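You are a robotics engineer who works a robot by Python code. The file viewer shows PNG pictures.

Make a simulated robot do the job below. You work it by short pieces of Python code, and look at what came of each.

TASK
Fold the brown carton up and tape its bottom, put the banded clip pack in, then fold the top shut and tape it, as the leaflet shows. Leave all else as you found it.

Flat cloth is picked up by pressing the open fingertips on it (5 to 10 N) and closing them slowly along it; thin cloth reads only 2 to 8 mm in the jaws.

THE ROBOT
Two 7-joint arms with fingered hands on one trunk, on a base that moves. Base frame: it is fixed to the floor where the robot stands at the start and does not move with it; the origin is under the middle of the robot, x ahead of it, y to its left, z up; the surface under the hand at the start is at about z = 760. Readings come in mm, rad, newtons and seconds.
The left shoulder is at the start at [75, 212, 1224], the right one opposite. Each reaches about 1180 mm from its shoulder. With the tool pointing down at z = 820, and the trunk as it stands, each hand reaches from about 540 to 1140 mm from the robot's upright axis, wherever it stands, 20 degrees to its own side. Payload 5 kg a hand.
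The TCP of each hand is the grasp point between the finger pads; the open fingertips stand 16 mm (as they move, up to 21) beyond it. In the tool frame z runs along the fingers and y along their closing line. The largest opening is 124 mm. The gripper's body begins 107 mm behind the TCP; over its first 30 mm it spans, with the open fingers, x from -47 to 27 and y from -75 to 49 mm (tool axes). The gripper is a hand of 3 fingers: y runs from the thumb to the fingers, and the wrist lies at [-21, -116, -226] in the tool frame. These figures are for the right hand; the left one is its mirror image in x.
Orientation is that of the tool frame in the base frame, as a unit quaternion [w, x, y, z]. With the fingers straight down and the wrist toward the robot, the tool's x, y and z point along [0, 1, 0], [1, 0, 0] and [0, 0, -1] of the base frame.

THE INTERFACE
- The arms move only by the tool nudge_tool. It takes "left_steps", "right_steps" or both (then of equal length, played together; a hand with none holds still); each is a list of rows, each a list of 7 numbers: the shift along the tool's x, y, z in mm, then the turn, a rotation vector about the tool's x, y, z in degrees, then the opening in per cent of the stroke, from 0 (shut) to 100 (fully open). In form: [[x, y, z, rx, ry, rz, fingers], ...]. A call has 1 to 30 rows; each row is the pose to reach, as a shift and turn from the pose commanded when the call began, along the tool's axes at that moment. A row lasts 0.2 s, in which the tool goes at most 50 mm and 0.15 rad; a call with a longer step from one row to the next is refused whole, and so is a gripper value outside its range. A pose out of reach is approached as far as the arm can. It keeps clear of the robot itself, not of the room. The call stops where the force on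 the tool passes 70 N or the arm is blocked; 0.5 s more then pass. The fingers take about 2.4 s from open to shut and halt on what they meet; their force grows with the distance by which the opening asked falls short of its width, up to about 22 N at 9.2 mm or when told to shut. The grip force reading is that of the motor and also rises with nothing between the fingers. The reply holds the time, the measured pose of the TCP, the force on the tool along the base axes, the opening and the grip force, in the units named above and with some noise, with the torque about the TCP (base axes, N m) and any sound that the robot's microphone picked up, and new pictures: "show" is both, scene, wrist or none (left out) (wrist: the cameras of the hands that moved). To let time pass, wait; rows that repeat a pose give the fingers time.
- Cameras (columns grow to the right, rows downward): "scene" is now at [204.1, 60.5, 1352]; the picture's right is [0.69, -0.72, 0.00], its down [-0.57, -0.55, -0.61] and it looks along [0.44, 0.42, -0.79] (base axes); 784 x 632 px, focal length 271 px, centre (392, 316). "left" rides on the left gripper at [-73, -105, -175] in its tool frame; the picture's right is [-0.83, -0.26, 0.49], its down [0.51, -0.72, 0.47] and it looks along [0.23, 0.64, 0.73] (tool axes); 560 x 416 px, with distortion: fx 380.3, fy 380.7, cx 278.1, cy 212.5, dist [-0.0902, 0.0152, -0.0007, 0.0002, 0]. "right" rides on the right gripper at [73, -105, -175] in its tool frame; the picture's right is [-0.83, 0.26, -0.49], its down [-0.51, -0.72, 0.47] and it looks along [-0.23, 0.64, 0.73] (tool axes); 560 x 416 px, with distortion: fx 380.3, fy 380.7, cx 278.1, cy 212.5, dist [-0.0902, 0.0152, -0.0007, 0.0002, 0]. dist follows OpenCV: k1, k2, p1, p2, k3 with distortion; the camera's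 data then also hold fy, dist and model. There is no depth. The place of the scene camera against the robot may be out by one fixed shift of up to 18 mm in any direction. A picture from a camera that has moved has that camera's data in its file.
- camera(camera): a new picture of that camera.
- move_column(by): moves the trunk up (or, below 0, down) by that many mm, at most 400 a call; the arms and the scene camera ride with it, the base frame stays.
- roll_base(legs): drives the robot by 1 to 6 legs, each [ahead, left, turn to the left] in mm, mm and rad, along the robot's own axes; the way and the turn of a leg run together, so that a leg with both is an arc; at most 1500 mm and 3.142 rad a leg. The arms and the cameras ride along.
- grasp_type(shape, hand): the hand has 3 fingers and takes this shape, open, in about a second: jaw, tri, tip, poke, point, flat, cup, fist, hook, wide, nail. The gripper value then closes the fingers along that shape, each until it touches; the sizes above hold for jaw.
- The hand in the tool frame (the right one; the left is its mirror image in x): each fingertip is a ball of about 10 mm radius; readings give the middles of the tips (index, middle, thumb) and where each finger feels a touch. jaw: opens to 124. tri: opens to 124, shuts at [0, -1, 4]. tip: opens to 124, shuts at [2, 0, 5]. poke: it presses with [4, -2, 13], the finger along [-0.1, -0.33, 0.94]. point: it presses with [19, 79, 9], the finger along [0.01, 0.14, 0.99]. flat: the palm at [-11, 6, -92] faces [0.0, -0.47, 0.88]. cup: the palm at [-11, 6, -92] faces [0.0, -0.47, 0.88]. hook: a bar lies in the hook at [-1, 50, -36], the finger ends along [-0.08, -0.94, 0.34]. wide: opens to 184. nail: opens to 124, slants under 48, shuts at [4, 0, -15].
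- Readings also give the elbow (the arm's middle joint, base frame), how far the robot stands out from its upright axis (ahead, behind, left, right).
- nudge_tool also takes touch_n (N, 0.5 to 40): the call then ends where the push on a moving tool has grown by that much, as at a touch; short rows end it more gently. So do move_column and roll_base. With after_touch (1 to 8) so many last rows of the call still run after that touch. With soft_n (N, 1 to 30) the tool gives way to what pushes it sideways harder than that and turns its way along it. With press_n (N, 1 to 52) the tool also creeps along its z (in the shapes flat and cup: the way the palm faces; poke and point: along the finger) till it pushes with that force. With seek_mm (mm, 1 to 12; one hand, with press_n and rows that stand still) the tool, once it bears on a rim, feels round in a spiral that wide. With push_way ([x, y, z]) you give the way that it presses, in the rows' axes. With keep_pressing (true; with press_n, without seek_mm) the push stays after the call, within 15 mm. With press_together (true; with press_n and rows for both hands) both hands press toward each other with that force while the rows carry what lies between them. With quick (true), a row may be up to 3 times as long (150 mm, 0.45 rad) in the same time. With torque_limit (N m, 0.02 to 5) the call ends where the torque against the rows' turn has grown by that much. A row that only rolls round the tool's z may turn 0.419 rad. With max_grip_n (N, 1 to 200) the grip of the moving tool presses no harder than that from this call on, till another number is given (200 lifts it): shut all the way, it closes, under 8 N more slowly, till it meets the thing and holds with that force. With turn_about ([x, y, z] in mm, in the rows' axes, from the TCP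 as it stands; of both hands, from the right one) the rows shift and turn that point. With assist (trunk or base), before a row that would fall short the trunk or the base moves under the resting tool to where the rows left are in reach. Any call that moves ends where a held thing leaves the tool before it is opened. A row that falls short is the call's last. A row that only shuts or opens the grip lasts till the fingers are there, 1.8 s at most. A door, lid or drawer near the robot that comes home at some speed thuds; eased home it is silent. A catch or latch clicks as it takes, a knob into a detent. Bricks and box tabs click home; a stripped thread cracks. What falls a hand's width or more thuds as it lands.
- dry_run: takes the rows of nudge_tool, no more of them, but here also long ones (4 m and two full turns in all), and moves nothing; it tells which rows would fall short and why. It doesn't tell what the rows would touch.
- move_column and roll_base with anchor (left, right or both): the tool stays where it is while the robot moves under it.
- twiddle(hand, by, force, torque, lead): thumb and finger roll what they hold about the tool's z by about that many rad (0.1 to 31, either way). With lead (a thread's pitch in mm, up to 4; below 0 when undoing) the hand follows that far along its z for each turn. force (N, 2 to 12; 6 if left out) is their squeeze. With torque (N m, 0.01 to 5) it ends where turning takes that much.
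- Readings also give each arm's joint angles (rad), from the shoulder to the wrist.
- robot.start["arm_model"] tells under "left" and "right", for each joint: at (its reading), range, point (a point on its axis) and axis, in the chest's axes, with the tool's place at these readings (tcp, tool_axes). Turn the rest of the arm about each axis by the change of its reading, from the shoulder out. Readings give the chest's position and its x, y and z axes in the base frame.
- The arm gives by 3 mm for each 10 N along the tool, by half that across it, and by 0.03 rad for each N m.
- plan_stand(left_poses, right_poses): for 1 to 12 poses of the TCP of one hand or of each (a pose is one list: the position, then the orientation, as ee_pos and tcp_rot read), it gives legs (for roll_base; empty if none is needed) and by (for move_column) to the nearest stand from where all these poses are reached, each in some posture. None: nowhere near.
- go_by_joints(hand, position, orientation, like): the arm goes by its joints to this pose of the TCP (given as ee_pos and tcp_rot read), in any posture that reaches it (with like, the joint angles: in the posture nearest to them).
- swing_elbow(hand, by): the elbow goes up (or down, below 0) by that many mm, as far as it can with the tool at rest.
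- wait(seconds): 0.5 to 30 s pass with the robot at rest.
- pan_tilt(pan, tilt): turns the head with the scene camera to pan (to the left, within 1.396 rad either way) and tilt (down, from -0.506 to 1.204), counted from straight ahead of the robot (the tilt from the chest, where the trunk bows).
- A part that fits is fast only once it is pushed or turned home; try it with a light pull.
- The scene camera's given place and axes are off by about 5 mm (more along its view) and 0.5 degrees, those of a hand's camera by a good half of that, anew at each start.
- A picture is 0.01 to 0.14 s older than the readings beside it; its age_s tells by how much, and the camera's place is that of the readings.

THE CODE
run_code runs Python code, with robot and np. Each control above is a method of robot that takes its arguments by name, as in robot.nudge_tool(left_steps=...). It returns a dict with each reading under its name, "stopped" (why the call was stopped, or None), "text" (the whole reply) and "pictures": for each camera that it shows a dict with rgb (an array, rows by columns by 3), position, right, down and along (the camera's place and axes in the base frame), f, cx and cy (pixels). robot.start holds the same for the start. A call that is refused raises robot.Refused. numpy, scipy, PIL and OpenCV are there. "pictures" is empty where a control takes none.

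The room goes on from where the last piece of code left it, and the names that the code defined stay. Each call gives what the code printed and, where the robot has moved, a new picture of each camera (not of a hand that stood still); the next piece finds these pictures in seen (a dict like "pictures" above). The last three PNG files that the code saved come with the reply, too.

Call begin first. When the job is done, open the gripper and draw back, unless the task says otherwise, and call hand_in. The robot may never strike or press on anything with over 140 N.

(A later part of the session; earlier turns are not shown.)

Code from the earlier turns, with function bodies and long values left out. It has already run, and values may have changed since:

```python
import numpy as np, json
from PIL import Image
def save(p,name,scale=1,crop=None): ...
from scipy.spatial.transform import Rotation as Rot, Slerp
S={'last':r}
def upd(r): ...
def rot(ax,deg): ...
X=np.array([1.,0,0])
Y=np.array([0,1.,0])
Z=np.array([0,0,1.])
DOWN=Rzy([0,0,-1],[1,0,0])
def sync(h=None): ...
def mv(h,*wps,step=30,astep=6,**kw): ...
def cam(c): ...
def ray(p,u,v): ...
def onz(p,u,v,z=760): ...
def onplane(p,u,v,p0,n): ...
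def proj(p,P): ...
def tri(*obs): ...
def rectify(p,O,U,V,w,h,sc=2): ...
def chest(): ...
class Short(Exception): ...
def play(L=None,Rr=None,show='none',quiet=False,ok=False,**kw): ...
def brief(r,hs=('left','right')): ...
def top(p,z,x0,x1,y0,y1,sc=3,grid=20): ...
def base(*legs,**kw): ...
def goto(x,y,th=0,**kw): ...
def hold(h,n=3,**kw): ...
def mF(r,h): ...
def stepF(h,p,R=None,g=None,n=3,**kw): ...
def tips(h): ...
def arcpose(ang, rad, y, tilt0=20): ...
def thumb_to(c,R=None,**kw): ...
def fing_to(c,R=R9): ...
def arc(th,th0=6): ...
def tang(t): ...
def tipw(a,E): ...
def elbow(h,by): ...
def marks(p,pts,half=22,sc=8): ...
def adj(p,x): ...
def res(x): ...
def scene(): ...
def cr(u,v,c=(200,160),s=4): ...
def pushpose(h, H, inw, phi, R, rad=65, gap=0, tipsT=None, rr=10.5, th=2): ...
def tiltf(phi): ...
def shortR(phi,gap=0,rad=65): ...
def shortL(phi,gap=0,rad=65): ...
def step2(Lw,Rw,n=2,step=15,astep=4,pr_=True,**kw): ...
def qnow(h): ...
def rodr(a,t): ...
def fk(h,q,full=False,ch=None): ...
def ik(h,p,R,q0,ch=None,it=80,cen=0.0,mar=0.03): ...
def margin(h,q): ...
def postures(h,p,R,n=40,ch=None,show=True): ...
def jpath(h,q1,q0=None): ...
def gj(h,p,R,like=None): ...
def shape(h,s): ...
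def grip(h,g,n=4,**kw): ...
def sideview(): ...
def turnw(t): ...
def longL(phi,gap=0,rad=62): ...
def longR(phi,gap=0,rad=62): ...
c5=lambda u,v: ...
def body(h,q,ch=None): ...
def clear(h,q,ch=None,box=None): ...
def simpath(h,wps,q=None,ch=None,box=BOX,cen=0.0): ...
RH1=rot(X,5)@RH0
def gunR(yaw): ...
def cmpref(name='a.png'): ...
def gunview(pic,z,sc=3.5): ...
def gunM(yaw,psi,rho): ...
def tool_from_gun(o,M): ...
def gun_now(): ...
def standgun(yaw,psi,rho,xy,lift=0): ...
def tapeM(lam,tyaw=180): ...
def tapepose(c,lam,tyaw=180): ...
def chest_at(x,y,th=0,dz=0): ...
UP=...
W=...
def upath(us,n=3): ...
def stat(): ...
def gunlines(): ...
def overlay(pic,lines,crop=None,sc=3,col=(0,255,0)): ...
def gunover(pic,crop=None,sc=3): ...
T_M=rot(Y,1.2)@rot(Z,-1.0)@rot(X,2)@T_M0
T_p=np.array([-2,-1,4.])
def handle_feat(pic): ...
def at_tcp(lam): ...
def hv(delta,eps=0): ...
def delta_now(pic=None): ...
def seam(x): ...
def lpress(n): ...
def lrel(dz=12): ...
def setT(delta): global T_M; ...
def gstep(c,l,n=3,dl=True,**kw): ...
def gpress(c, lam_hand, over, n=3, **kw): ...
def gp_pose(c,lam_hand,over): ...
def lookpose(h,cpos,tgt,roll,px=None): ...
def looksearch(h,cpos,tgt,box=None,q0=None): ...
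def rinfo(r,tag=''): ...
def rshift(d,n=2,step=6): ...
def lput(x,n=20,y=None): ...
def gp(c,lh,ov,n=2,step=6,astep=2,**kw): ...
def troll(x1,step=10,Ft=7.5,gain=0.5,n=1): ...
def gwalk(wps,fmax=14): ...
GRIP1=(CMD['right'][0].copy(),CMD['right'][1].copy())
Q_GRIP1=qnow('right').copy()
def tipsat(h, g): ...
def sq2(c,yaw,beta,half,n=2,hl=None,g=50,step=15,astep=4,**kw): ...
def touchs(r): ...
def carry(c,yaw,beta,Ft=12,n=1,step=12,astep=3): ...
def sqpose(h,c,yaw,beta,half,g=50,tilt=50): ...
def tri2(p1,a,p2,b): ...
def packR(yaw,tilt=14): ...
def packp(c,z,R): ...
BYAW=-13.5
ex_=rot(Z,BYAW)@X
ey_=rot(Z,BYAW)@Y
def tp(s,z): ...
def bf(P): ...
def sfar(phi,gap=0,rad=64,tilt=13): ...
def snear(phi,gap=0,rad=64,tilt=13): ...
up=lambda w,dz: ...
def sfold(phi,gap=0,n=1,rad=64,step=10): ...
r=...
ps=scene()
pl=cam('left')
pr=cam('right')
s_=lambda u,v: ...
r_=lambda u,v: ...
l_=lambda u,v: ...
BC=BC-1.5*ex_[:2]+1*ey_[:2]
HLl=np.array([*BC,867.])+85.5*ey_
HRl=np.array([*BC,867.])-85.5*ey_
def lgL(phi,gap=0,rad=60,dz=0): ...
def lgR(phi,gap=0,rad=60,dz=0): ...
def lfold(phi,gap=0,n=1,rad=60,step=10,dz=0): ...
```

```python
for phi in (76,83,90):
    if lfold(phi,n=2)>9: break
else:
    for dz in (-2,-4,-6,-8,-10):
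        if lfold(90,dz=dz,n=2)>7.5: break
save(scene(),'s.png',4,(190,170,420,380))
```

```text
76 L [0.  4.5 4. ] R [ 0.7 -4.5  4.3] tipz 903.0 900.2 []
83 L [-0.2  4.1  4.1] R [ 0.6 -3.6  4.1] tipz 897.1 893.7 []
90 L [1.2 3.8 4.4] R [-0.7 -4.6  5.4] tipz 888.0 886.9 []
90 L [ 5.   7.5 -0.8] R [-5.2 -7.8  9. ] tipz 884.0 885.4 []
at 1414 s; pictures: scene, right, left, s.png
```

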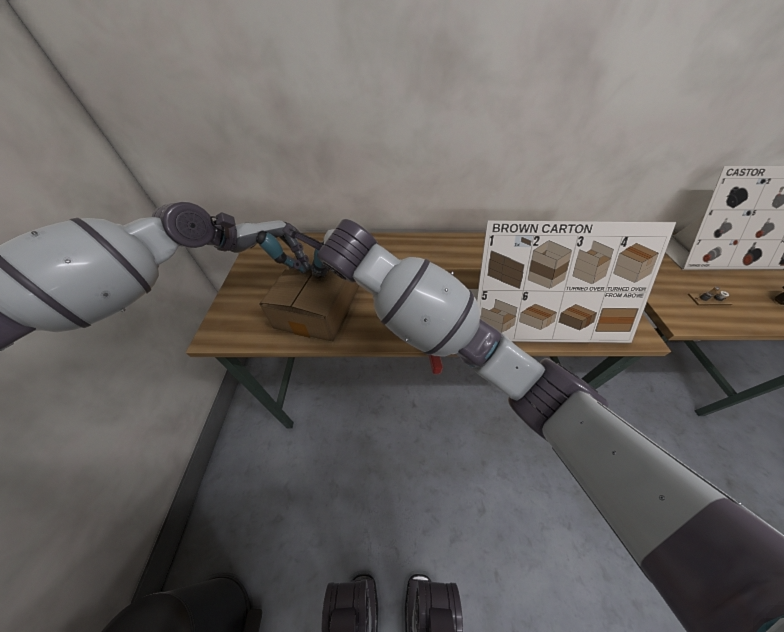

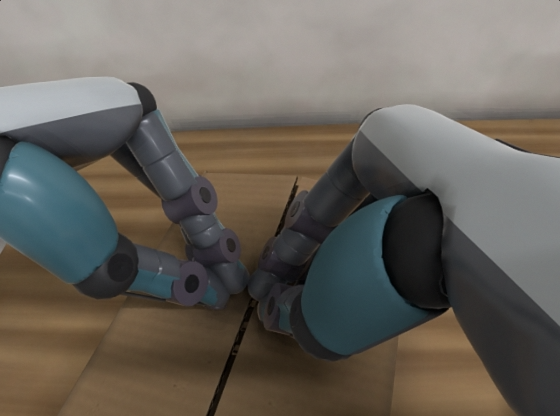

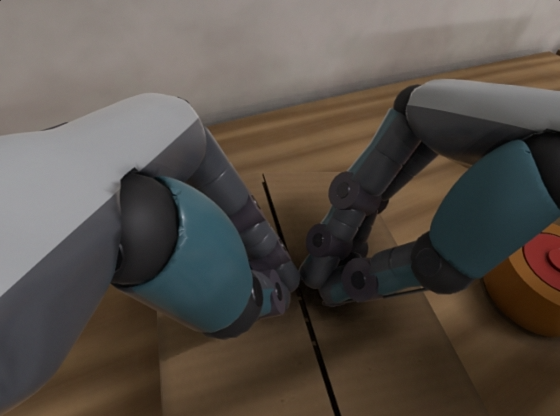

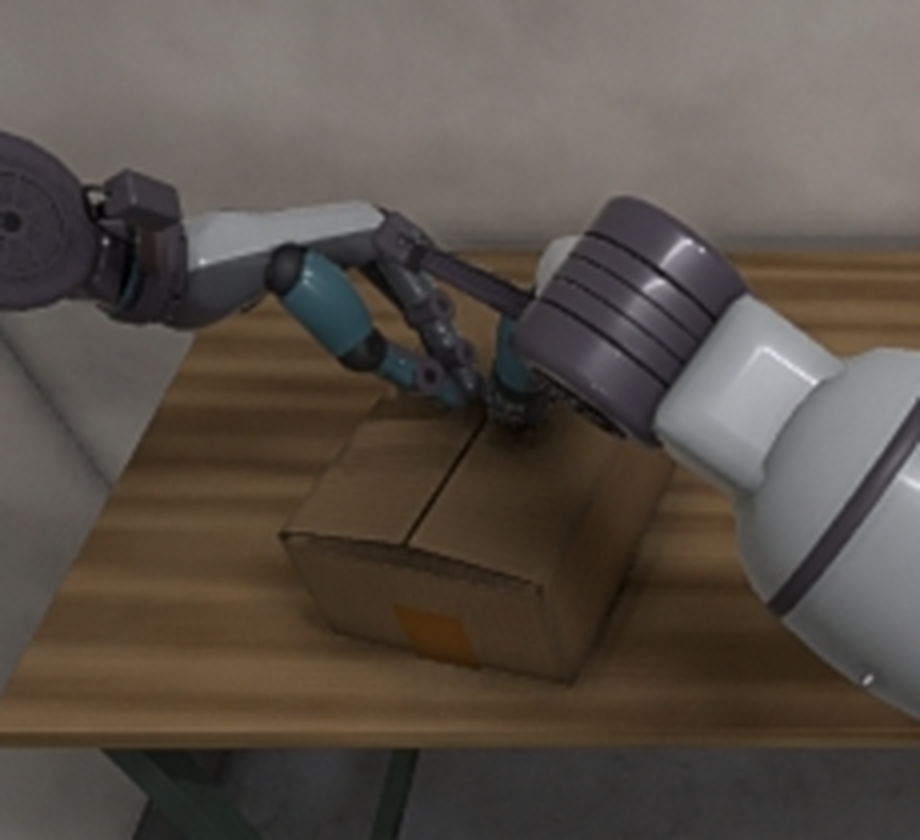

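```python
lfold(90,rad=52,n=2,step=4)
lfold(90,rad=48,dz=-2,n=2,step=4)
for dz in (-4,-6,-8,-10,-12,-14):
    if lfold(90,rad=48,dz=dz,n=2)>10: break
print(bf(tips('left')[0]),bf(tips('left')[1]),bf(tips('right')[0]),bf(tips('right')[1]),touchs(S['last']))
save(scene(),'s.png',4,(190,170,420,380))
```

```text
90 L [ 0.4 -0.9  3.6] R [-0.4  0.9  4.3] tipz 886.9 885.8 []
90 L [ 0.5 -0.8  4.1] R [-0.2  0.9  5. ] tipz 885.2 883.7 []
90 L [ 0.7 -1.   4.6] R [-0.4  0.8  5. ] tipz 884.0 883.6 []
90 L [-0.2 -1.1  4.5] R [-0.8  0.6  5. ] tipz 882.0 880.8 []
90 L [-0.5 -1.3  4.4] R [-1.2  1.1  5.1] tipz 878.2 878.8 []
90 L [0.3 0.1 4.4] R [-1.7  1.3  4.5] tipz 877.3 877.1 []
90 L [-0.1  0.3  5.1] R [-0.6  0.9  6.4] tipz 877.0 875.8 []
90 L [-1.1 -0.6  8.4] R [1.  3.5 9.5] tipz 877.5 875.7 []
[  4.2  19.9 889.8] [  6.5  40.5 877.5] [  3.7 -16.5 887.8] [  2.  -37.7 875.7] ['right_touch: [-, [-14.8, -2.0, 6.4], -]']
at 1421 s; pictures: scene, right, left, s.png
```

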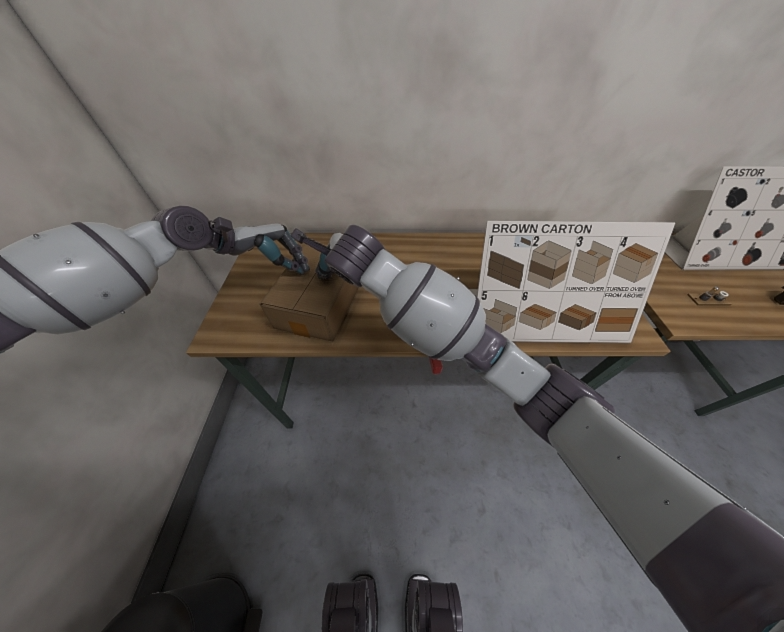

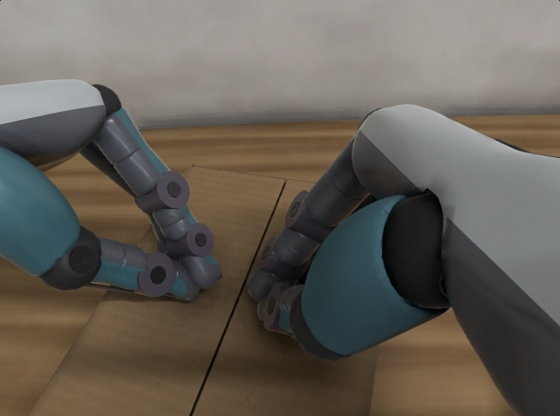

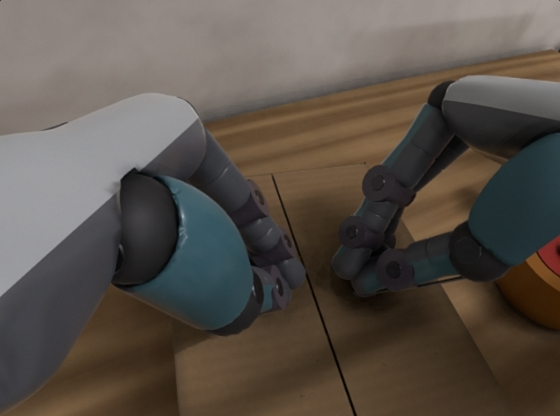

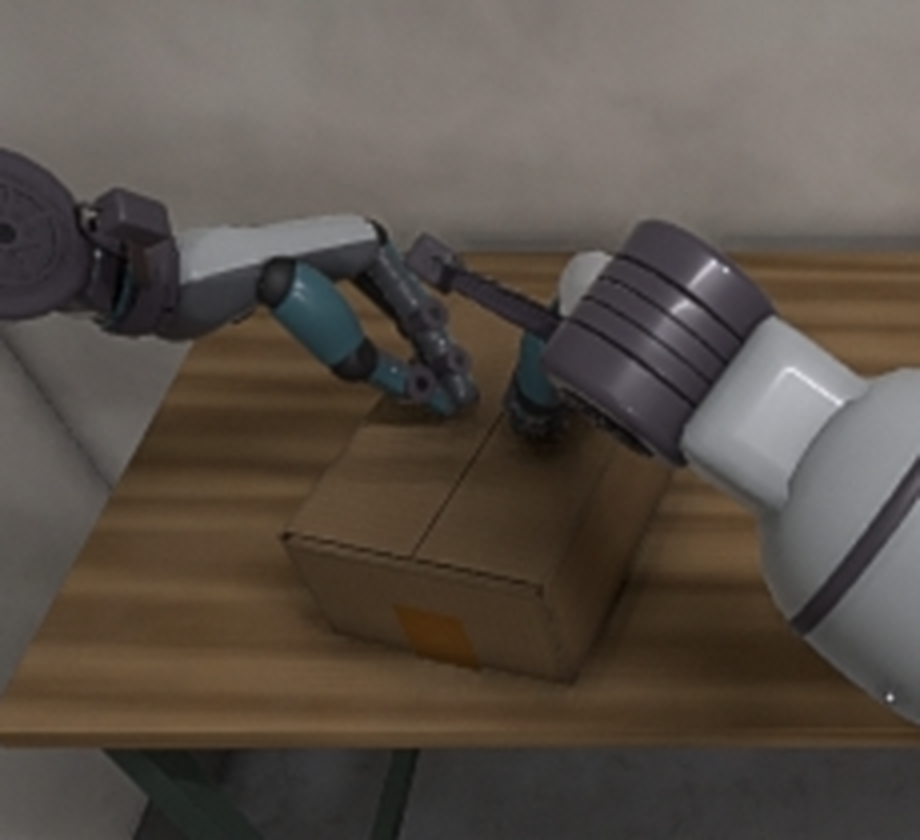

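```python
for i in range(5):
    r=upd(robot.wait(seconds=30)); print(r['time'],mF(r,'left'),mF(r,'right'))
ps=scene(); Image.fromarray(top(ps,865.5,380,720,60,380,3)).save('t.png')
pl=cam('left'); pr=cam('right')
Image.fromarray(np.hstack([top(pl,865.5,420,720,80,360,2),top(pr,865.5,420,720,80,360,2)])).save('t2.png')
```

```text
1451.1 [-1.12 -0.67  8.39] [1.92 2.84 9.05]
1481.1 [-1.12 -0.77  8.26] [1.74 2.54 8.99]
1511.1 [-0.94 -0.84  8.2 ] [1.6  2.31 8.9 ]
1541.1 [-1.03 -0.9   8.28] [1.45 2.2  8.86]
1571.1 [-0.92 -0.8   8.13] [1.05 1.64 8.82]
at 1571 s; pictures: scene, t.png, t2.png
```

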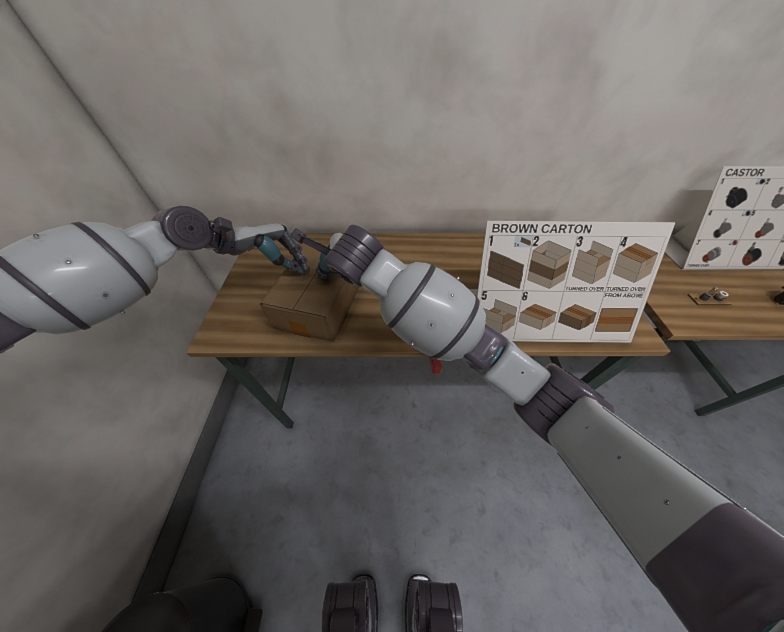

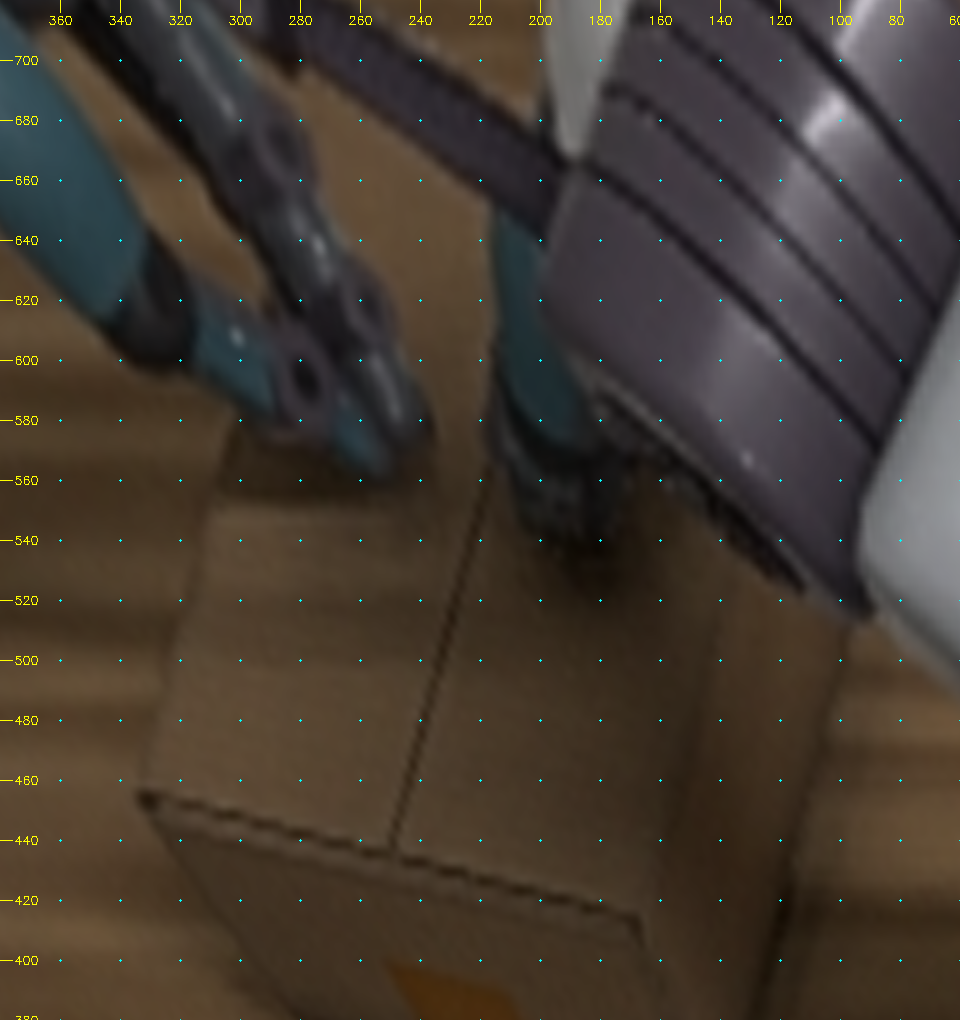

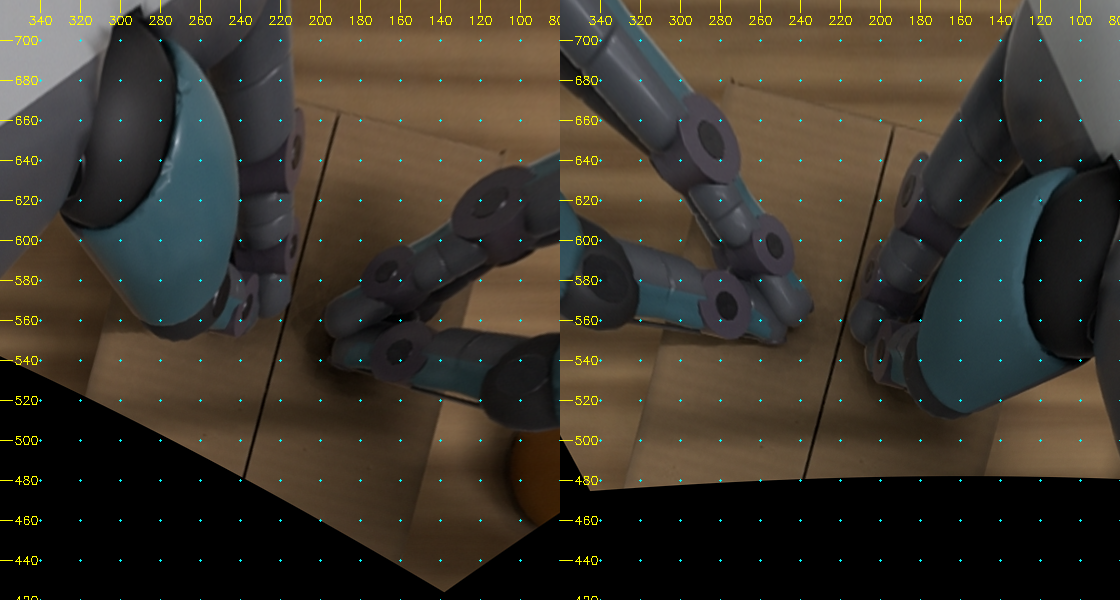

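```python
lfold(90,rad=48,dz=-6,n=0,step=3); lfold(90,rad=48,dz=10,n=0,step=6)
r=step2([(np.array([560,330,980.]),packR(BYAW,30),0)],[(np.array([500,60,990.]),rot(Z,BYAW)@rot(X,30)@DOWN,0)],n=0,step=20)
BC=np.array([548,220.7]); BYAW=-14.6; ex_=rot(Z,BYAW)@X; ey_=rot(Z,BYAW)@Y; TY=180+BYAW
goto(-283,-22,0); sync('left'); sync('right'); print(S['last']['robot x, y, heading'])
def tp(s,z,l=0): return np.array([*(BC+s*ex_[:2]+l*ey_[:2]),z])
q0=np.array([1.4,0.6,-1.0,1.7,0.5,-0.2,2.0])
simpath('right',[gp_pose(tp(160,930),8,0),gp_pose(tp(160,810),8,0),gp_pose(tp(134,810),-15,27),gp_pose(tp(134,862),11,24),gp_pose(tp(0,878),22,14),gp_pose(tp(-115,878),22,14),gp_pose(tp(-134,858),103,-6),gp_pose(tp(-134,810),103,-6),gp_pose(tp(-230,810),60,-6)],q=q0,box=None)
ps=scene(); save(ps,'s.png',4,(220,190,480,370))
print(qnow('left'),qnow('right'))
```

```text
90 L [-1.3  0.6  3.1] R [-0.3 -1.   3.4] tipz 879.8 881.2 []
90 L [-0.2  0.1  0.9] R [0.4 0.6 0.3] tipz 895.6 894.3 []
L [559.6 330.2 978.3] [0.7 0.1 0.7] R [502.3  61.5 989.8] [ 1.1 -0.1 -0.1]
base [-285.5, -23.1, 0.005] None
[-285.5, -23.1, 0.005]
[ 708.  175. 1128.] e 0.000 [ 1.49  0.17 -0.88  1.23  0.32 -0.21  1.95] m 0.57 el [ 205. -287.  999.] {'leaf': (92, 'fore'), 'table': (196, 'elbow'), 'wall': (224, 'palm')}
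[ 708.  175. 1008.] e 0.000 [ 1.37  0.12 -0.86  1.1   0.24 -0.03  1.91] m 0.52 el [ 176. -265.  951.] {'leaf': (64, 'fore'), 'table': (119, 'fore'), 'wall': (224, 'palm')}
[ 671.  185. 1008.] e 0.000 [ 1.36  0.18 -0.88  1.31  0.45 -0.41  2.07] m 0.58 el [ 170. -291.  947.] {'leaf': (94, 'fore'), 'table': (149, 'fore'), 'wall': (264, 'palm')}
[ 596.  204. 1042.] e 0.000 [ 1.18  0.13 -0.77  1.49  0.   -0.26  1.96] m 0.54 el [ 115. -273.  884.] {'leaf': (133, 'fore'), 'table': (123, 'fore'), 'wall': (335, 'palm')}
[ 463.  239. 1056.] e 0.000 [ 0.95  0.09 -0.74  1.78 -0.23 -0.3   1.85] m 0.49 el [  30. -251.  819.] {'leaf': (215, 'fore'), 'table': (158, 'fore'), 'wall': (464, 'palm')}
[ 352.  268. 1056.] e 0.000 [ 0.77  0.04 -0.8   1.98 -0.35 -0.41  1.79] m 0.44 el [ -50. -226.  782.] {'leaf': (298, 'fore'), 'table': (230, 'fore'), 'wall': (575, 'palm')}
[225. 301. 868.] e 0.000 [ 0.54 -0.09 -0.58  1.54 -0.87  1.01  0.89] m 0.31 el [-155. -172.  762.] {'leaf': (277, 'wrist'), 'table': (105, 'wrist'), 'wall': (590, 'thumb')}
[225. 301. 820.] e 0.000 [ 0.54 -0.1  -0.56  1.42 -0.84  1.1   0.81] m 0.30 el [-155. -165.  763.] {'leaf': (281, 'wrist'), 'table': (105, 'wrist'), 'wall': (590, 'thumb')}
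[191. 310. 953.] e 0.000 [ 0.34 -0.1  -0.7   1.88 -0.81  0.41  1.39] m 0.30 el [-252. -163.  762.] {'leaf': (387, 'wrist'), 'table': (234, 'palm'), 'wall': (570, 'thumb')}
[ 1.54  1.14 -1.04  1.64  1.72 -0.91  0.28] [ 1.3   0.44 -0.81  2.06  0.49 -1.55  1.44]
at 1578 s; pictures: scene, right, left, s.png
```

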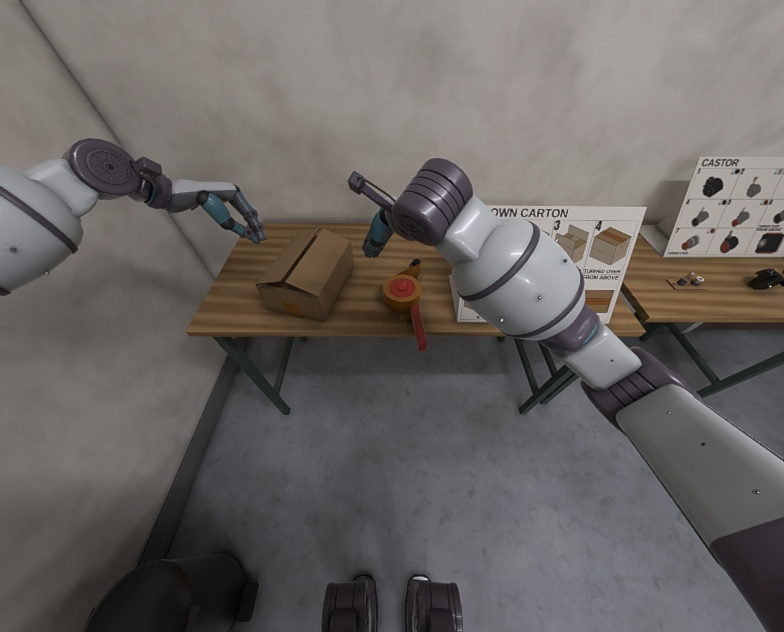

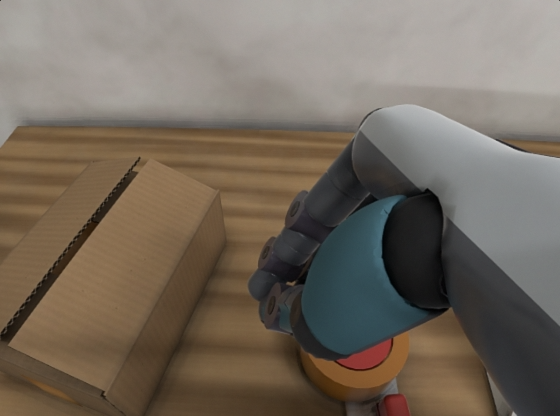

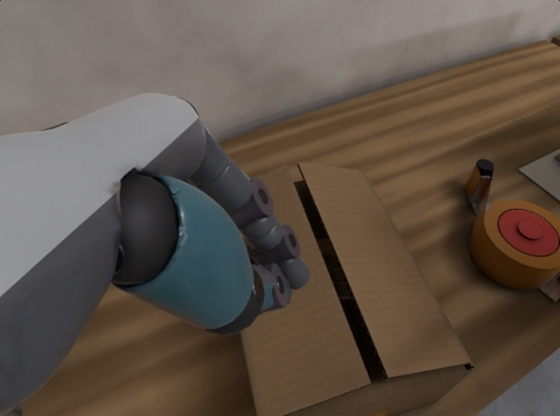

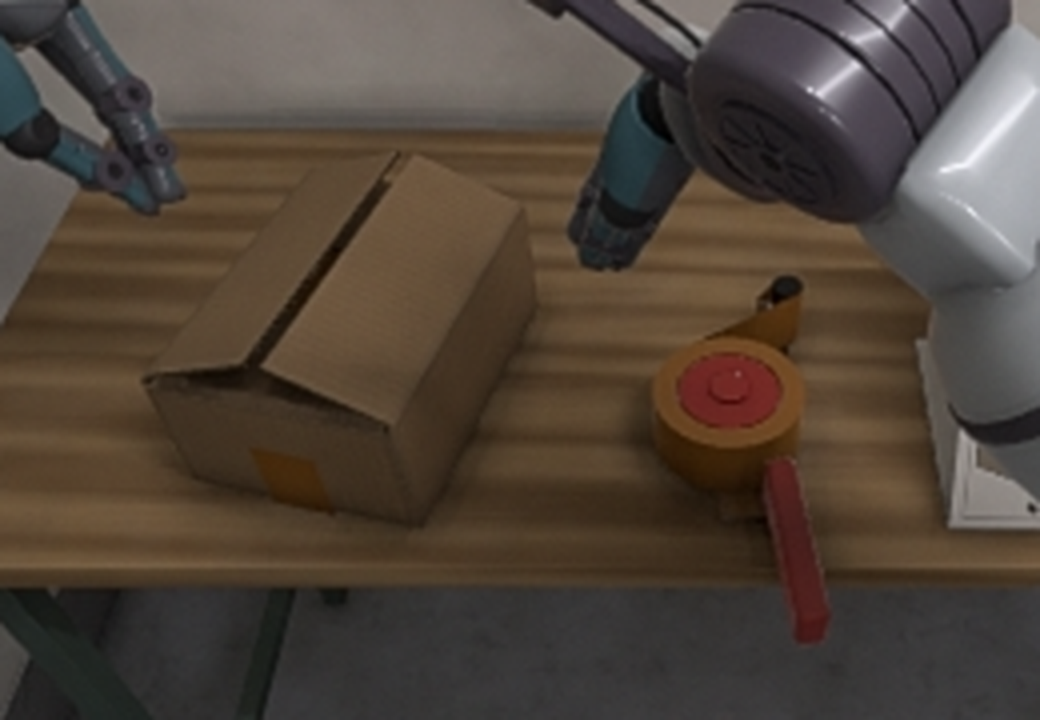

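```python
RH2=rot(Z,-12)@RH1; ZT=865.5
def lput2(s,n=20,z0=45):
    r=mv('left',(tp(s,ZT+z0+16,1),RH2,40),step=20,quiet=True,ok=True)
    for z in (ZT+36,ZT+24,ZT+17.5):
        r=mv('left',(tp(s,z,1),RH2,40),step=4,quiet=True,ok=True); print(r['left_ee_pos'],mF(r,'left'))
    return lpress(n)
simpath('left',[(tp(-40,960,1),RH2),(tp(-40,881,1),RH2),(tp(55,881,1),RH2)],box=None)
r=mv('left',(tp(-40,960,20),RH2,40),quiet=True); hold('left',2)
lput2(-40,20)
print(qnow('left'),S['last']['stands out'],[bf(t) for t in tips('left')])
pre=(GRIP1[0]+[-10,0,130],GRIP1[1],40)
q=simpath('right',[(np.array([410,-30,980.]),rot(Z,45)@rot(X,15)@DOWN),pre,(GRIP1[0],GRIP1[1])],box=None)
```

```text
[510. 232. 960.] e 0.000 [ 1.55  1.   -1.02  1.7   1.67 -1.01 -1.15] m 0.81 el [  51.  575. 1113.] {'leaf': (457, 'palm'), 'table': (251, 'thumb'), 'wall': (155, 'elbow')}
[510. 232. 881.] e 0.000 [ 1.46  0.98 -1.05  1.66  1.65 -0.91 -1.22] m 0.85 el [  44.  570. 1085.] {'leaf': (447, 'palm'), 'table': (172, 'thumb'), 'wall': (160, 'elbow')}
[601. 208. 881.] e 0.000 [ 1.55  0.78 -1.06  1.38  1.66 -0.98 -1.33] m 1.03 el [ 116.  505. 1075.] {'leaf': (413, 'palm'), 'table': (172, 'thumb'), 'wall': (224, 'elbow')}
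[508.2, 230.9, 902.4] [0.2 0.5 1.3]
[508.3, 232.5, 891.4] [-1.2  0.6  4.5]
[507.9, 232.1, 887.7] [0.6 0.7 5.6]
press [507.2, 230.0, 883.0] [ 0.12  0.87 13.43] ['left_touch: [[-12.8, 35.5, 16.3], -, [-4.8, -41.3, 15.8]]']
[ 1.45  0.98 -1.03  1.66  1.66 -0.91 -1.23] [824.0, 262.0, 683.0, 481.0] [array([-38. , -35.9, 877.4]), array([-16.1, -28.1, 886.4]), array([-50.7,  33.7, 879. ])]
[410. -30. 980.] e 0.000 [ 1.44  0.62 -0.85  1.88  1.25 -1.32  0.3 ] m 0.64 el [ 132. -489. 1021.] {'leaf': (169, 'palm'), 'table': (260, 'elbow'), 'wall': (436, 'palm')}
[393. -85. 925.] e 0.000 [ 1.43  0.65 -0.88  1.75  1.6  -1.42 -0.79] m 0.59 el [ 123. -501. 1020.] {'leaf': (128, 'thumb'), 'table': (225, 'thumb'), 'wall': (406, 'wrist')}
[403. -85. 795.] e 0.000 [ 1.3   0.62 -0.94  1.62  1.52 -1.3  -0.96] m 0.70 el [  99. -488.  973.] {'leaf': (52, 'wrist'), 'table': (95, 'thumb'), 'wall': (396, 'wrist')}
at 1589 s; pictures: scene, left
```

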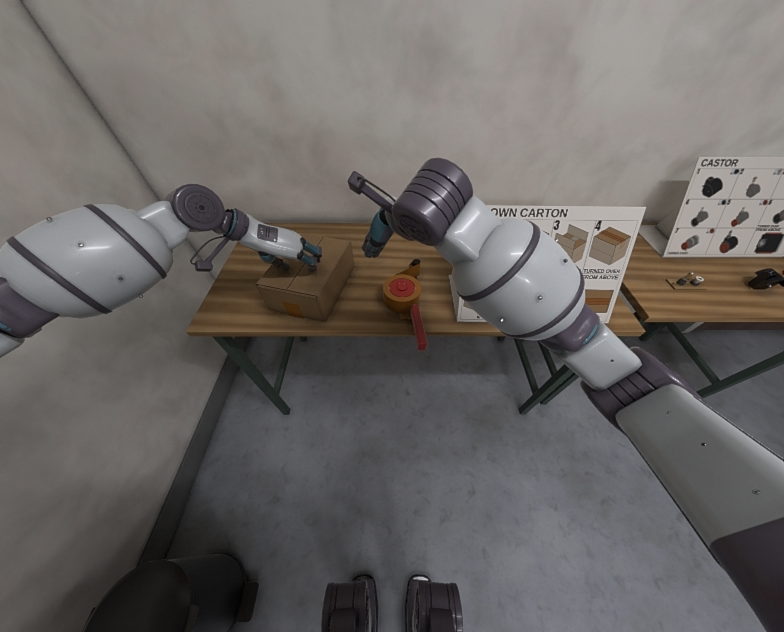

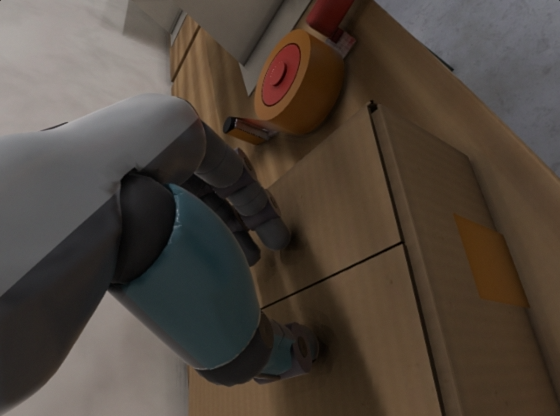

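```python
EPS=0.0; setT(0)
UPW=[standgun(*UP[0])]+upath(UP,n=1)+[W[-3],W[-2],(W[-1][0]+[-50,0,20],W[-1][1]),gp_pose(tp(150,930,-120),8,0),gp_pose(tp(160,810),8,0),gp_pose(tp(134,810),-15,27)]
print('low elbow'); simpath('right',UPW,q=q,box=None)
print('high elbow'); simpath('right',UPW,q=Q_GRIP1,box=None)
```

```text
low elbow
[403. -85. 793.] e 0.000 [ 1.3   0.61 -0.94  1.62  1.52 -1.31 -0.96] m 0.70 el [ 100. -486.  972.] {'leaf': (49, 'wrist'), 'table': (93, 'thumb'), 'wall': (394, 'wrist')}
[408. -85. 817.] e 0.000 [ 1.36  0.57 -0.94  1.53  1.6  -1.42 -0.92] m 0.59 el [ 122. -470.  986.] {'leaf': (32, 'wrist'), 'table': (116, 'thumb'), 'wall': (362, 'wrist')}
[353. -62. 823.] e 0.000 [ 1.3   0.63 -0.94  1.72  1.55 -1.34 -0.68] m 0.67 el [  97. -492.  975.] {'leaf': (88, 'wrist'), 'table': (123, 'thumb'), 'wall': (424, 'wrist')}
[328.   2. 833.] e 0.000 [ 1.26  0.61 -0.96  1.88  1.31 -1.2  -0.17] m 0.63 el [  89. -483.  957.] {'leaf': (153, 'wrist'), 'table': (141, 'thumb'), 'wall': (484, 'wrist')}
[338. -12. 867.] e 0.000 [ 1.15  0.67 -0.81  1.87  1.54 -1.03 -0.29] m 0.64 el [  48. -510.  941.] {'leaf': (128, 'wrist'), 'table': (151, 'thumb'), 'wall': (477, 'wrist')}
[351. -33. 898.] e 0.000 [ 0.95  0.69 -0.61  1.86  1.81 -0.84 -0.46] m 0.65 el [ -15. -522.  905.] {'leaf': (113, 'palm'), 'table': (151, 'thumb'), 'wall': (489, 'palm')}
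[365. -56. 922.] e 0.000 [ 0.73  0.61 -0.4   1.86  2.03 -0.7  -0.63] m 0.65 el [ -82. -496.  855.] {'leaf': (107, 'palm'), 'table': (124, 'wrist'), 'wall': (502, 'palm')}
[383. -75. 940.] e 0.000 [ 0.61  0.51 -0.28  1.87  2.14 -0.58 -0.65] m 0.65 el [-124. -457.  819.] {'leaf': (105, 'palm'), 'table': (105, 'wrist'), 'wall': (509, 'palm')}
[397. -83. 972.] e 0.000 [ 0.58  0.47 -0.25  1.91  2.17 -0.44 -0.56] m 0.60 el [-134. -441.  809.] {'leaf': (114, 'palm'), 'table': (118, 'wrist'), 'wall': (511, 'palm')}
[ 441.  -61. 1025.] e 0.000 [ 0.85  0.7  -0.59  1.94  2.18 -0.08 -0.07] m 0.58 el [ -48. -527.  892.] {'leaf': (108, 'palm'), 'table': (158, 'wrist'), 'wall': (472, 'palm')}
[ 455.  -32. 1076.] e 0.000 [ 1.46  0.93 -1.22  1.94  2.49  0.02  0.29] m 0.37 el [  54. -597. 1070.] {'leaf': (117, 'palm'), 'table': (235, 'wrist'), 'wall': (440, 'palm')}
[ 669.   61. 1128.] e 0.000 [ 1.72  0.53 -1.37  1.46  2.51  0.26  0.23] m 0.36 el [ 195. -447. 1101.] {'leaf': (67, 'wrist'), 'table': (249, 'fore'), 'wall': (264, 'palm')}
[ 708.  175. 1008.] e 0.000 [ 1.41  0.14 -0.94  1.07  1.98  0.05  0.25] m 0.55 el [ 182. -274.  965.] {'leaf': (62, 'fore'), 'table': (123, 'fore'), 'wall': (224, 'palm')}
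[ 671.  185. 1008.] e 0.001 [ 1.82  0.31 -1.67  1.3   2.83  0.35  0.41] m 0.03 el [ 239. -346. 1122.] {'leaf': (94, 'fore'), 'table': (196, 'wrist'), 'wall': (264, 'palm')}
high elbow
[403. -85. 793.] e 0.001 [ 2.11  0.64 -2.13  1.62 -0.79  0.65  1.89] m 0.44 el [ 189. -495. 1237.] {'leaf': (49, 'wrist'), 'table': (93, 'thumb'), 'wall': (394, 'wrist')}
[408. -85. 817.] e 0.000 [ 2.11  0.61 -2.1   1.53 -0.71  0.81  1.91] m 0.46 el [ 198. -481. 1241.] {'leaf': (32, 'wrist'), 'table': (116, 'thumb'), 'wall': (362, 'wrist')}
[353. -62. 823.] e 0.000 [ 2.18  0.63 -2.18  1.72 -0.75  0.63  2.11] m 0.38 el [ 189. -494. 1267.] {'leaf': (88, 'wrist'), 'table': (123, 'thumb'), 'wall': (423, 'wrist')}
[328.   2. 833.] e 0.000 [ 2.35  0.5  -2.39  1.88 -0.77  0.23  2.58] m 0.17 el [ 208. -441. 1334.] {'leaf': (153, 'wrist'), 'table': (141, 'thumb'), 'wall': (483, 'wrist')}
[338. -12. 867.] e 0.000 [ 2.07  0.78 -2.05  1.87 -0.67  0.34  2.36] m 0.52 el [ 151. -546. 1226.] {'leaf': (128, 'wrist'), 'table': (151, 'thumb'), 'wall': (477, 'wrist')}
[351. -33. 898.] e 0.000 [ 1.63  0.94 -1.57  1.86 -0.41  0.39  2.04] m 0.65 el [  69. -600. 1108.] {'leaf': (113, 'palm'), 'table': (151, 'thumb'), 'wall': (489, 'palm')}
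[365. -56. 922.] e 0.000 [ 1.17  0.95 -1.1   1.86 -0.09  0.4   1.73] m 0.65 el [  -8. -603. 1008.] {'leaf': (107, 'palm'), 'table': (123, 'wrist'), 'wall': (502, 'palm')}
[383. -75. 940.] e 0.000 [ 0.88  0.86 -0.79  1.87  0.11  0.37  1.6 ] m 0.65 el [ -61. -579.  938.] {'leaf': (105, 'palm'), 'table': (105, 'wrist'), 'wall': (509, 'palm')}
[397. -83. 972.] e 0.000 [ 0.76  0.78 -0.63  1.91  0.21  0.29  1.58] m 0.60 el [ -86. -554.  901.] {'leaf': (114, 'palm'), 'table': (118, 'wrist'), 'wall': (511, 'palm')}
[ 441.  -61. 1025.] e 0.000 [ 0.91  0.76 -0.69  1.93  0.37  0.05  1.78] m 0.58 el [ -37. -547.  917.] {'leaf': (108, 'palm'), 'table': (158, 'wrist'), 'wall': (472, 'palm')}
[ 455.  -32. 1076.] e 0.001 [ 1.42  0.92 -1.17  1.94  0.68 -0.02  2.07] m 0.58 el [  50. -594. 1059.] {'leaf': (117, 'palm'), 'table': (235, 'wrist'), 'wall': (440, 'palm')}
[ 669.   61. 1128.] e 0.000 [ 1.43  0.41 -0.89  1.46  0.42 -0.22  1.96] m 0.81 el [ 166. -399.  991.] {'leaf': (67, 'wrist'), 'table': (204, 'fore'), 'wall': (264, 'palm')}
[ 708.  175. 1008.] e 0.000 [ 1.38  0.12 -0.86  1.07  0.28 -0.02  1.88] m 0.52 el [ 174. -262.  953.] {'leaf': (64, 'fore'), 'table': (119, 'fore'), 'wall': (224, 'palm')}
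[ 671.  185. 1008.] e 0.000 [ 1.35  0.16 -0.86  1.3   0.46 -0.41  2.04] m 0.57 el [ 165. -285.  944.] {'leaf': (96, 'fore'), 'table': (147, 'fore'), 'wall': (264, 'palm')}
at 1589 s; pictures: none, as the robot has not moved
```

```python
path=[(np.array([450,-30,1080.]),W[-1][1],40)]+[(w[0]+[0,0,dz],w[1],40) for w,dz in zip([W[-2],W[-3]]+upath(UP,n=1)[::-1],[30,60,80,100,120,120,120,120,120])]+[pre]
q=simpath('right',path,box=None)
```

```text
[ 450.  -30. 1080.] e 0.000 [ 0.93  0.55 -0.43  1.95  1.33 -0.56  1.07] m 0.56 el [  -5. -473.  874.] {'leaf': (124, 'palm'), 'table': (201, 'fore'), 'wall': (445, 'palm')}
[ 441.  -61. 1055.] e 0.000 [ 0.8   0.59 -0.42  1.97  1.5  -0.24  0.55] m 0.54 el [ -57. -486.  857.] {'leaf': (124, 'palm'), 'table': (186, 'wrist'), 'wall': (472, 'palm')}
[ 397.  -83. 1032.] e 0.000 [ 0.62  0.45 -0.21  2.    1.9  -0.44 -0.24] m 0.52 el [-118. -437.  810.] {'leaf': (146, 'palm'), 'table': (169, 'wrist'), 'wall': (511, 'palm')}
[ 383.  -75. 1020.] e 0.000 [ 0.66  0.5  -0.22  1.98  1.9  -0.58 -0.33] m 0.53 el [-102. -455.  823.] {'leaf': (147, 'palm'), 'table': (175, 'wrist'), 'wall': (509, 'palm')}
[ 365.  -56. 1022.] e 0.000 [ 0.81  0.6  -0.32  1.98  1.85 -0.74 -0.31] m 0.53 el [ -53. -494.  865.] {'leaf': (160, 'palm'), 'table': (206, 'fore'), 'wall': (502, 'palm')}
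[ 351.  -33. 1018.] e 0.000 [ 1.05  0.67 -0.51  1.97  1.72 -0.95 -0.2 ] m 0.54 el [  20. -518.  926.] {'leaf': (176, 'palm'), 'table': (237, 'fore'), 'wall': (489, 'palm')}
[338. -12. 987.] e 0.000 [ 1.26  0.65 -0.71  1.95  1.56 -1.18 -0.12] m 0.56 el [  84. -504.  972.] {'leaf': (191, 'wrist'), 'table': (262, 'fore'), 'wall': (477, 'wrist')}
[328.   2. 953.] e 0.000 [ 1.39  0.59 -0.88  1.95  1.4  -1.35 -0.05] m 0.56 el [ 125. -478.  998.] {'leaf': (214, 'wrist'), 'table': (249, 'elbow'), 'wall': (484, 'wrist')}
[353. -62. 943.] e 0.000 [ 1.42  0.62 -0.86  1.8   1.62 -1.47 -0.54] m 0.54 el [ 126. -492. 1014.] {'leaf': (154, 'wrist'), 'table': (243, 'thumb'), 'wall': (423, 'wrist')}
[408. -85. 937.] e 0.000 [ 1.47  0.58 -0.87  1.61  1.66 -1.54 -0.78] m 0.47 el [ 146. -473. 1026.] {'leaf': (108, 'wrist'), 'table': (236, 'thumb'), 'wall': (362, 'wrist')}
[393. -85. 925.] e 0.000 [ 1.41  0.64 -0.86  1.75  1.58 -1.44 -0.79] m 0.57 el [ 122. -497. 1014.] {'leaf': (128, 'thumb'), 'table': (225, 'thumb'), 'wall': (406, 'wrist')}
at 1589 s; pictures: none, as the robot has not moved
```

```python
r=mv('right',path[0],quiet=True); print(qnow('right'))
qt,e=ik('right',path[2][0],path[2][1],[0.85,0.85,-0.72,1.98,0.2,0.25,1.6]); print(qt,e); jpath('right',qt)
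q=simpath('right',path[3:],q=qt,box=None)
```

```text
[ 0.92  0.55 -0.42  1.96  1.33 -0.57  1.07]
[ 0.82  0.82 -0.62  2.    0.25  0.19  1.61] 5.500119748915957e-05
   tcp [ 447.  -32. 1082.] wrist [ 331. -257. 1060.] elbow [  -7. -473.  872.]
   tcp [ 461.  -46. 1071.] wrist [ 326. -260. 1048.] elbow [ -15. -486.  876.]
   tcp [ 468.  -60. 1063.] wrist [ 319. -264. 1036.] elbow [ -23. -499.  881.]
   tcp [ 470.  -72. 1059.] wrist [ 313. -268. 1024.] elbow [ -32. -511.  886.]
   tcp [ 467.  -81. 1055.] wrist [ 306. -273. 1012.] elbow [ -40. -523.  892.]
   tcp [ 457.  -86. 1052.] wrist [ 298. -278. 1000.] elbow [ -48. -535.  898.]
   tcp [ 442.  -88. 1049.] wrist [ 290. -283.  988.] elbow [ -56. -547.  905.]
   tcp [ 422.  -87. 1042.] wrist [ 282. -289.  976.] elbow [ -64. -558.  912.]
   tcp [ 397.  -83. 1032.] wrist [ 273. -295.  964.] elbow [ -72. -569.  920.]
[ 383.  -75. 1020.] e 0.000 [ 0.98  0.93 -0.81  1.98  0.18  0.26  1.64] m 0.53 el [ -44. -603.  977.] {'leaf': (147, 'palm'), 'table': (175, 'wrist'), 'wall': (509, 'palm')}
[ 365.  -56. 1022.] e 0.000 [ 1.39  1.03 -1.21  1.98  0.    0.31  1.81] m 0.53 el [  11. -628. 1076.] {'leaf': (160, 'palm'), 'table': (218, 'wrist'), 'wall': (502, 'palm')}
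[ 351.  -33. 1018.] e 0.000 [ 1.97  0.99 -1.75  1.97 -0.3   0.35  2.16] m 0.54 el [  78. -615. 1205.] {'leaf': (176, 'palm'), 'table': (269, 'thumb'), 'wall': (489, 'palm')}
[338. -12. 987.] e 0.000 [ 2.35  0.78 -2.14  1.95 -0.53  0.38  2.42] m 0.42 el [ 137. -550. 1323.] {'leaf': (191, 'wrist'), 'table': (269, 'thumb'), 'wall': (477, 'wrist')}
[328.   2. 953.] e 0.000 [ 2.56  0.52 -2.38  1.95 -0.63  0.34  2.58] m 0.18 el [ 171. -453. 1419.] {'leaf': (214, 'wrist'), 'table': (257, 'thumb'), 'wall': (483, 'wrist')}
[353. -62. 943.] e 0.000 [ 2.39  0.66 -2.19  1.8  -0.66  0.72  2.18] m 0.37 el [ 167. -504. 1346.] {'leaf': (154, 'wrist'), 'table': (243, 'thumb'), 'wall': (423, 'wrist')}
[408. -85. 937.] e 0.000 [ 2.31  0.63 -2.12  1.61 -0.63  0.89  1.98] m 0.44 el [ 182. -493. 1318.] {'leaf': (108, 'wrist'), 'table': (236, 'thumb'), 'wall': (362, 'wrist')}
[393. -85. 925.] e 0.000 [ 2.34  0.68 -2.16  1.75 -0.73  0.72  1.99] m 0.41 el [ 165. -514. 1326.] {'leaf': (128, 'thumb'), 'table': (225, 'thumb'), 'wall': (406, 'wrist')}
at 1593 s; pictures: scene, right
```

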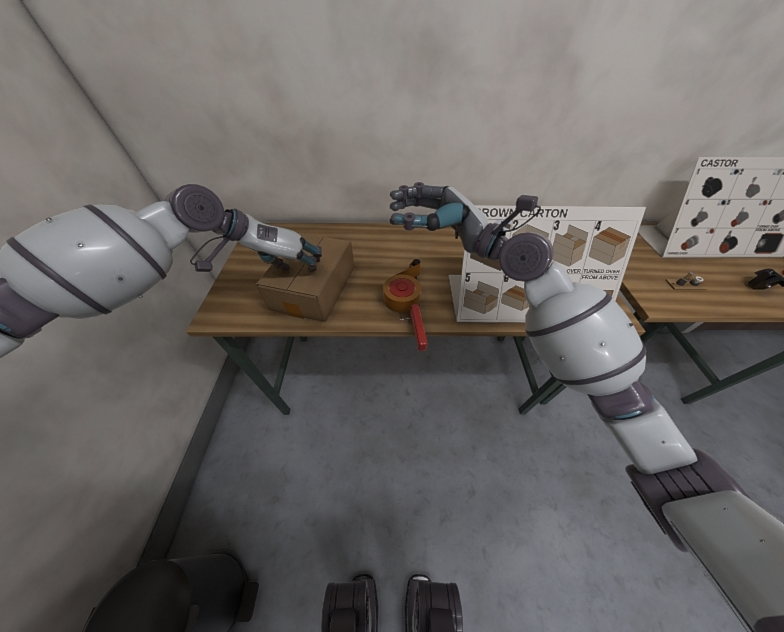

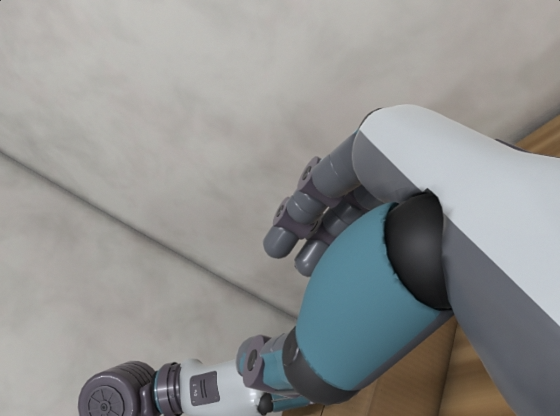

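```python
gj('right',path[2][0],path[2][1],qt)
r=mv('right',path[3],path[4],path[5],(np.array([360,-55,975.]),Rot.from_matrix([path[5][1],pre[1]]).mean().as_matrix(),40),pre,quiet=True); print(qnow('right'),mF(r,'left'),r['left_ee_pos'])
r=mv('right',(GRIP1[0]+[0,0,45],GRIP1[1],40),step=15,quiet=True); print(qnow('right'))
ps=scene(); setT(0); o=GRIP1[0]+GRIP1[1]@T_p; M=GRIP1[1]@T_M
Image.fromarray(np.array(overlay(ps,[o+L@M.T for L in gunlines()],(340,230,480,370),6))).save('o.png')
pr=cam('right'); Image.fromarray(np.array(overlay(pr,[o+L@M.T for L in gunlines()],(0,0,560,416),2))).save('o2.png')
```

```text
t 1595.1 stopped: None
  right p [396.5, -82.7, 1032.5] z [ 0.2   0.98 -0.08] y [ 0.78 -0.11  0.61] F [-0.4, -0.7, 0.8] T [-0.04, -0.02, -0.03] w 48.9 g 0.1 el [-71.5, -567.8, 919.1]
   | left_still pressing with: 20
   | left_touch: [[-12.9, 36.0, 16.0], -, [-4.7, -39.8, 17.3]]
   q [ 0.82  0.81 -0.62  2.    0.26  0.19  1.6 ] [824.0, 262.0, 684.0, 643.0]
[ 2.27  0.72 -2.06  1.75 -0.85  0.77  2.07] [ 0.4  4.  18.4] [508.0, 231.3, 884.0]
[ 2.13  0.68 -2.06  1.67 -0.87  0.71  1.99]
at 1601 s; pictures: scene, right, o.png, o2.png
```

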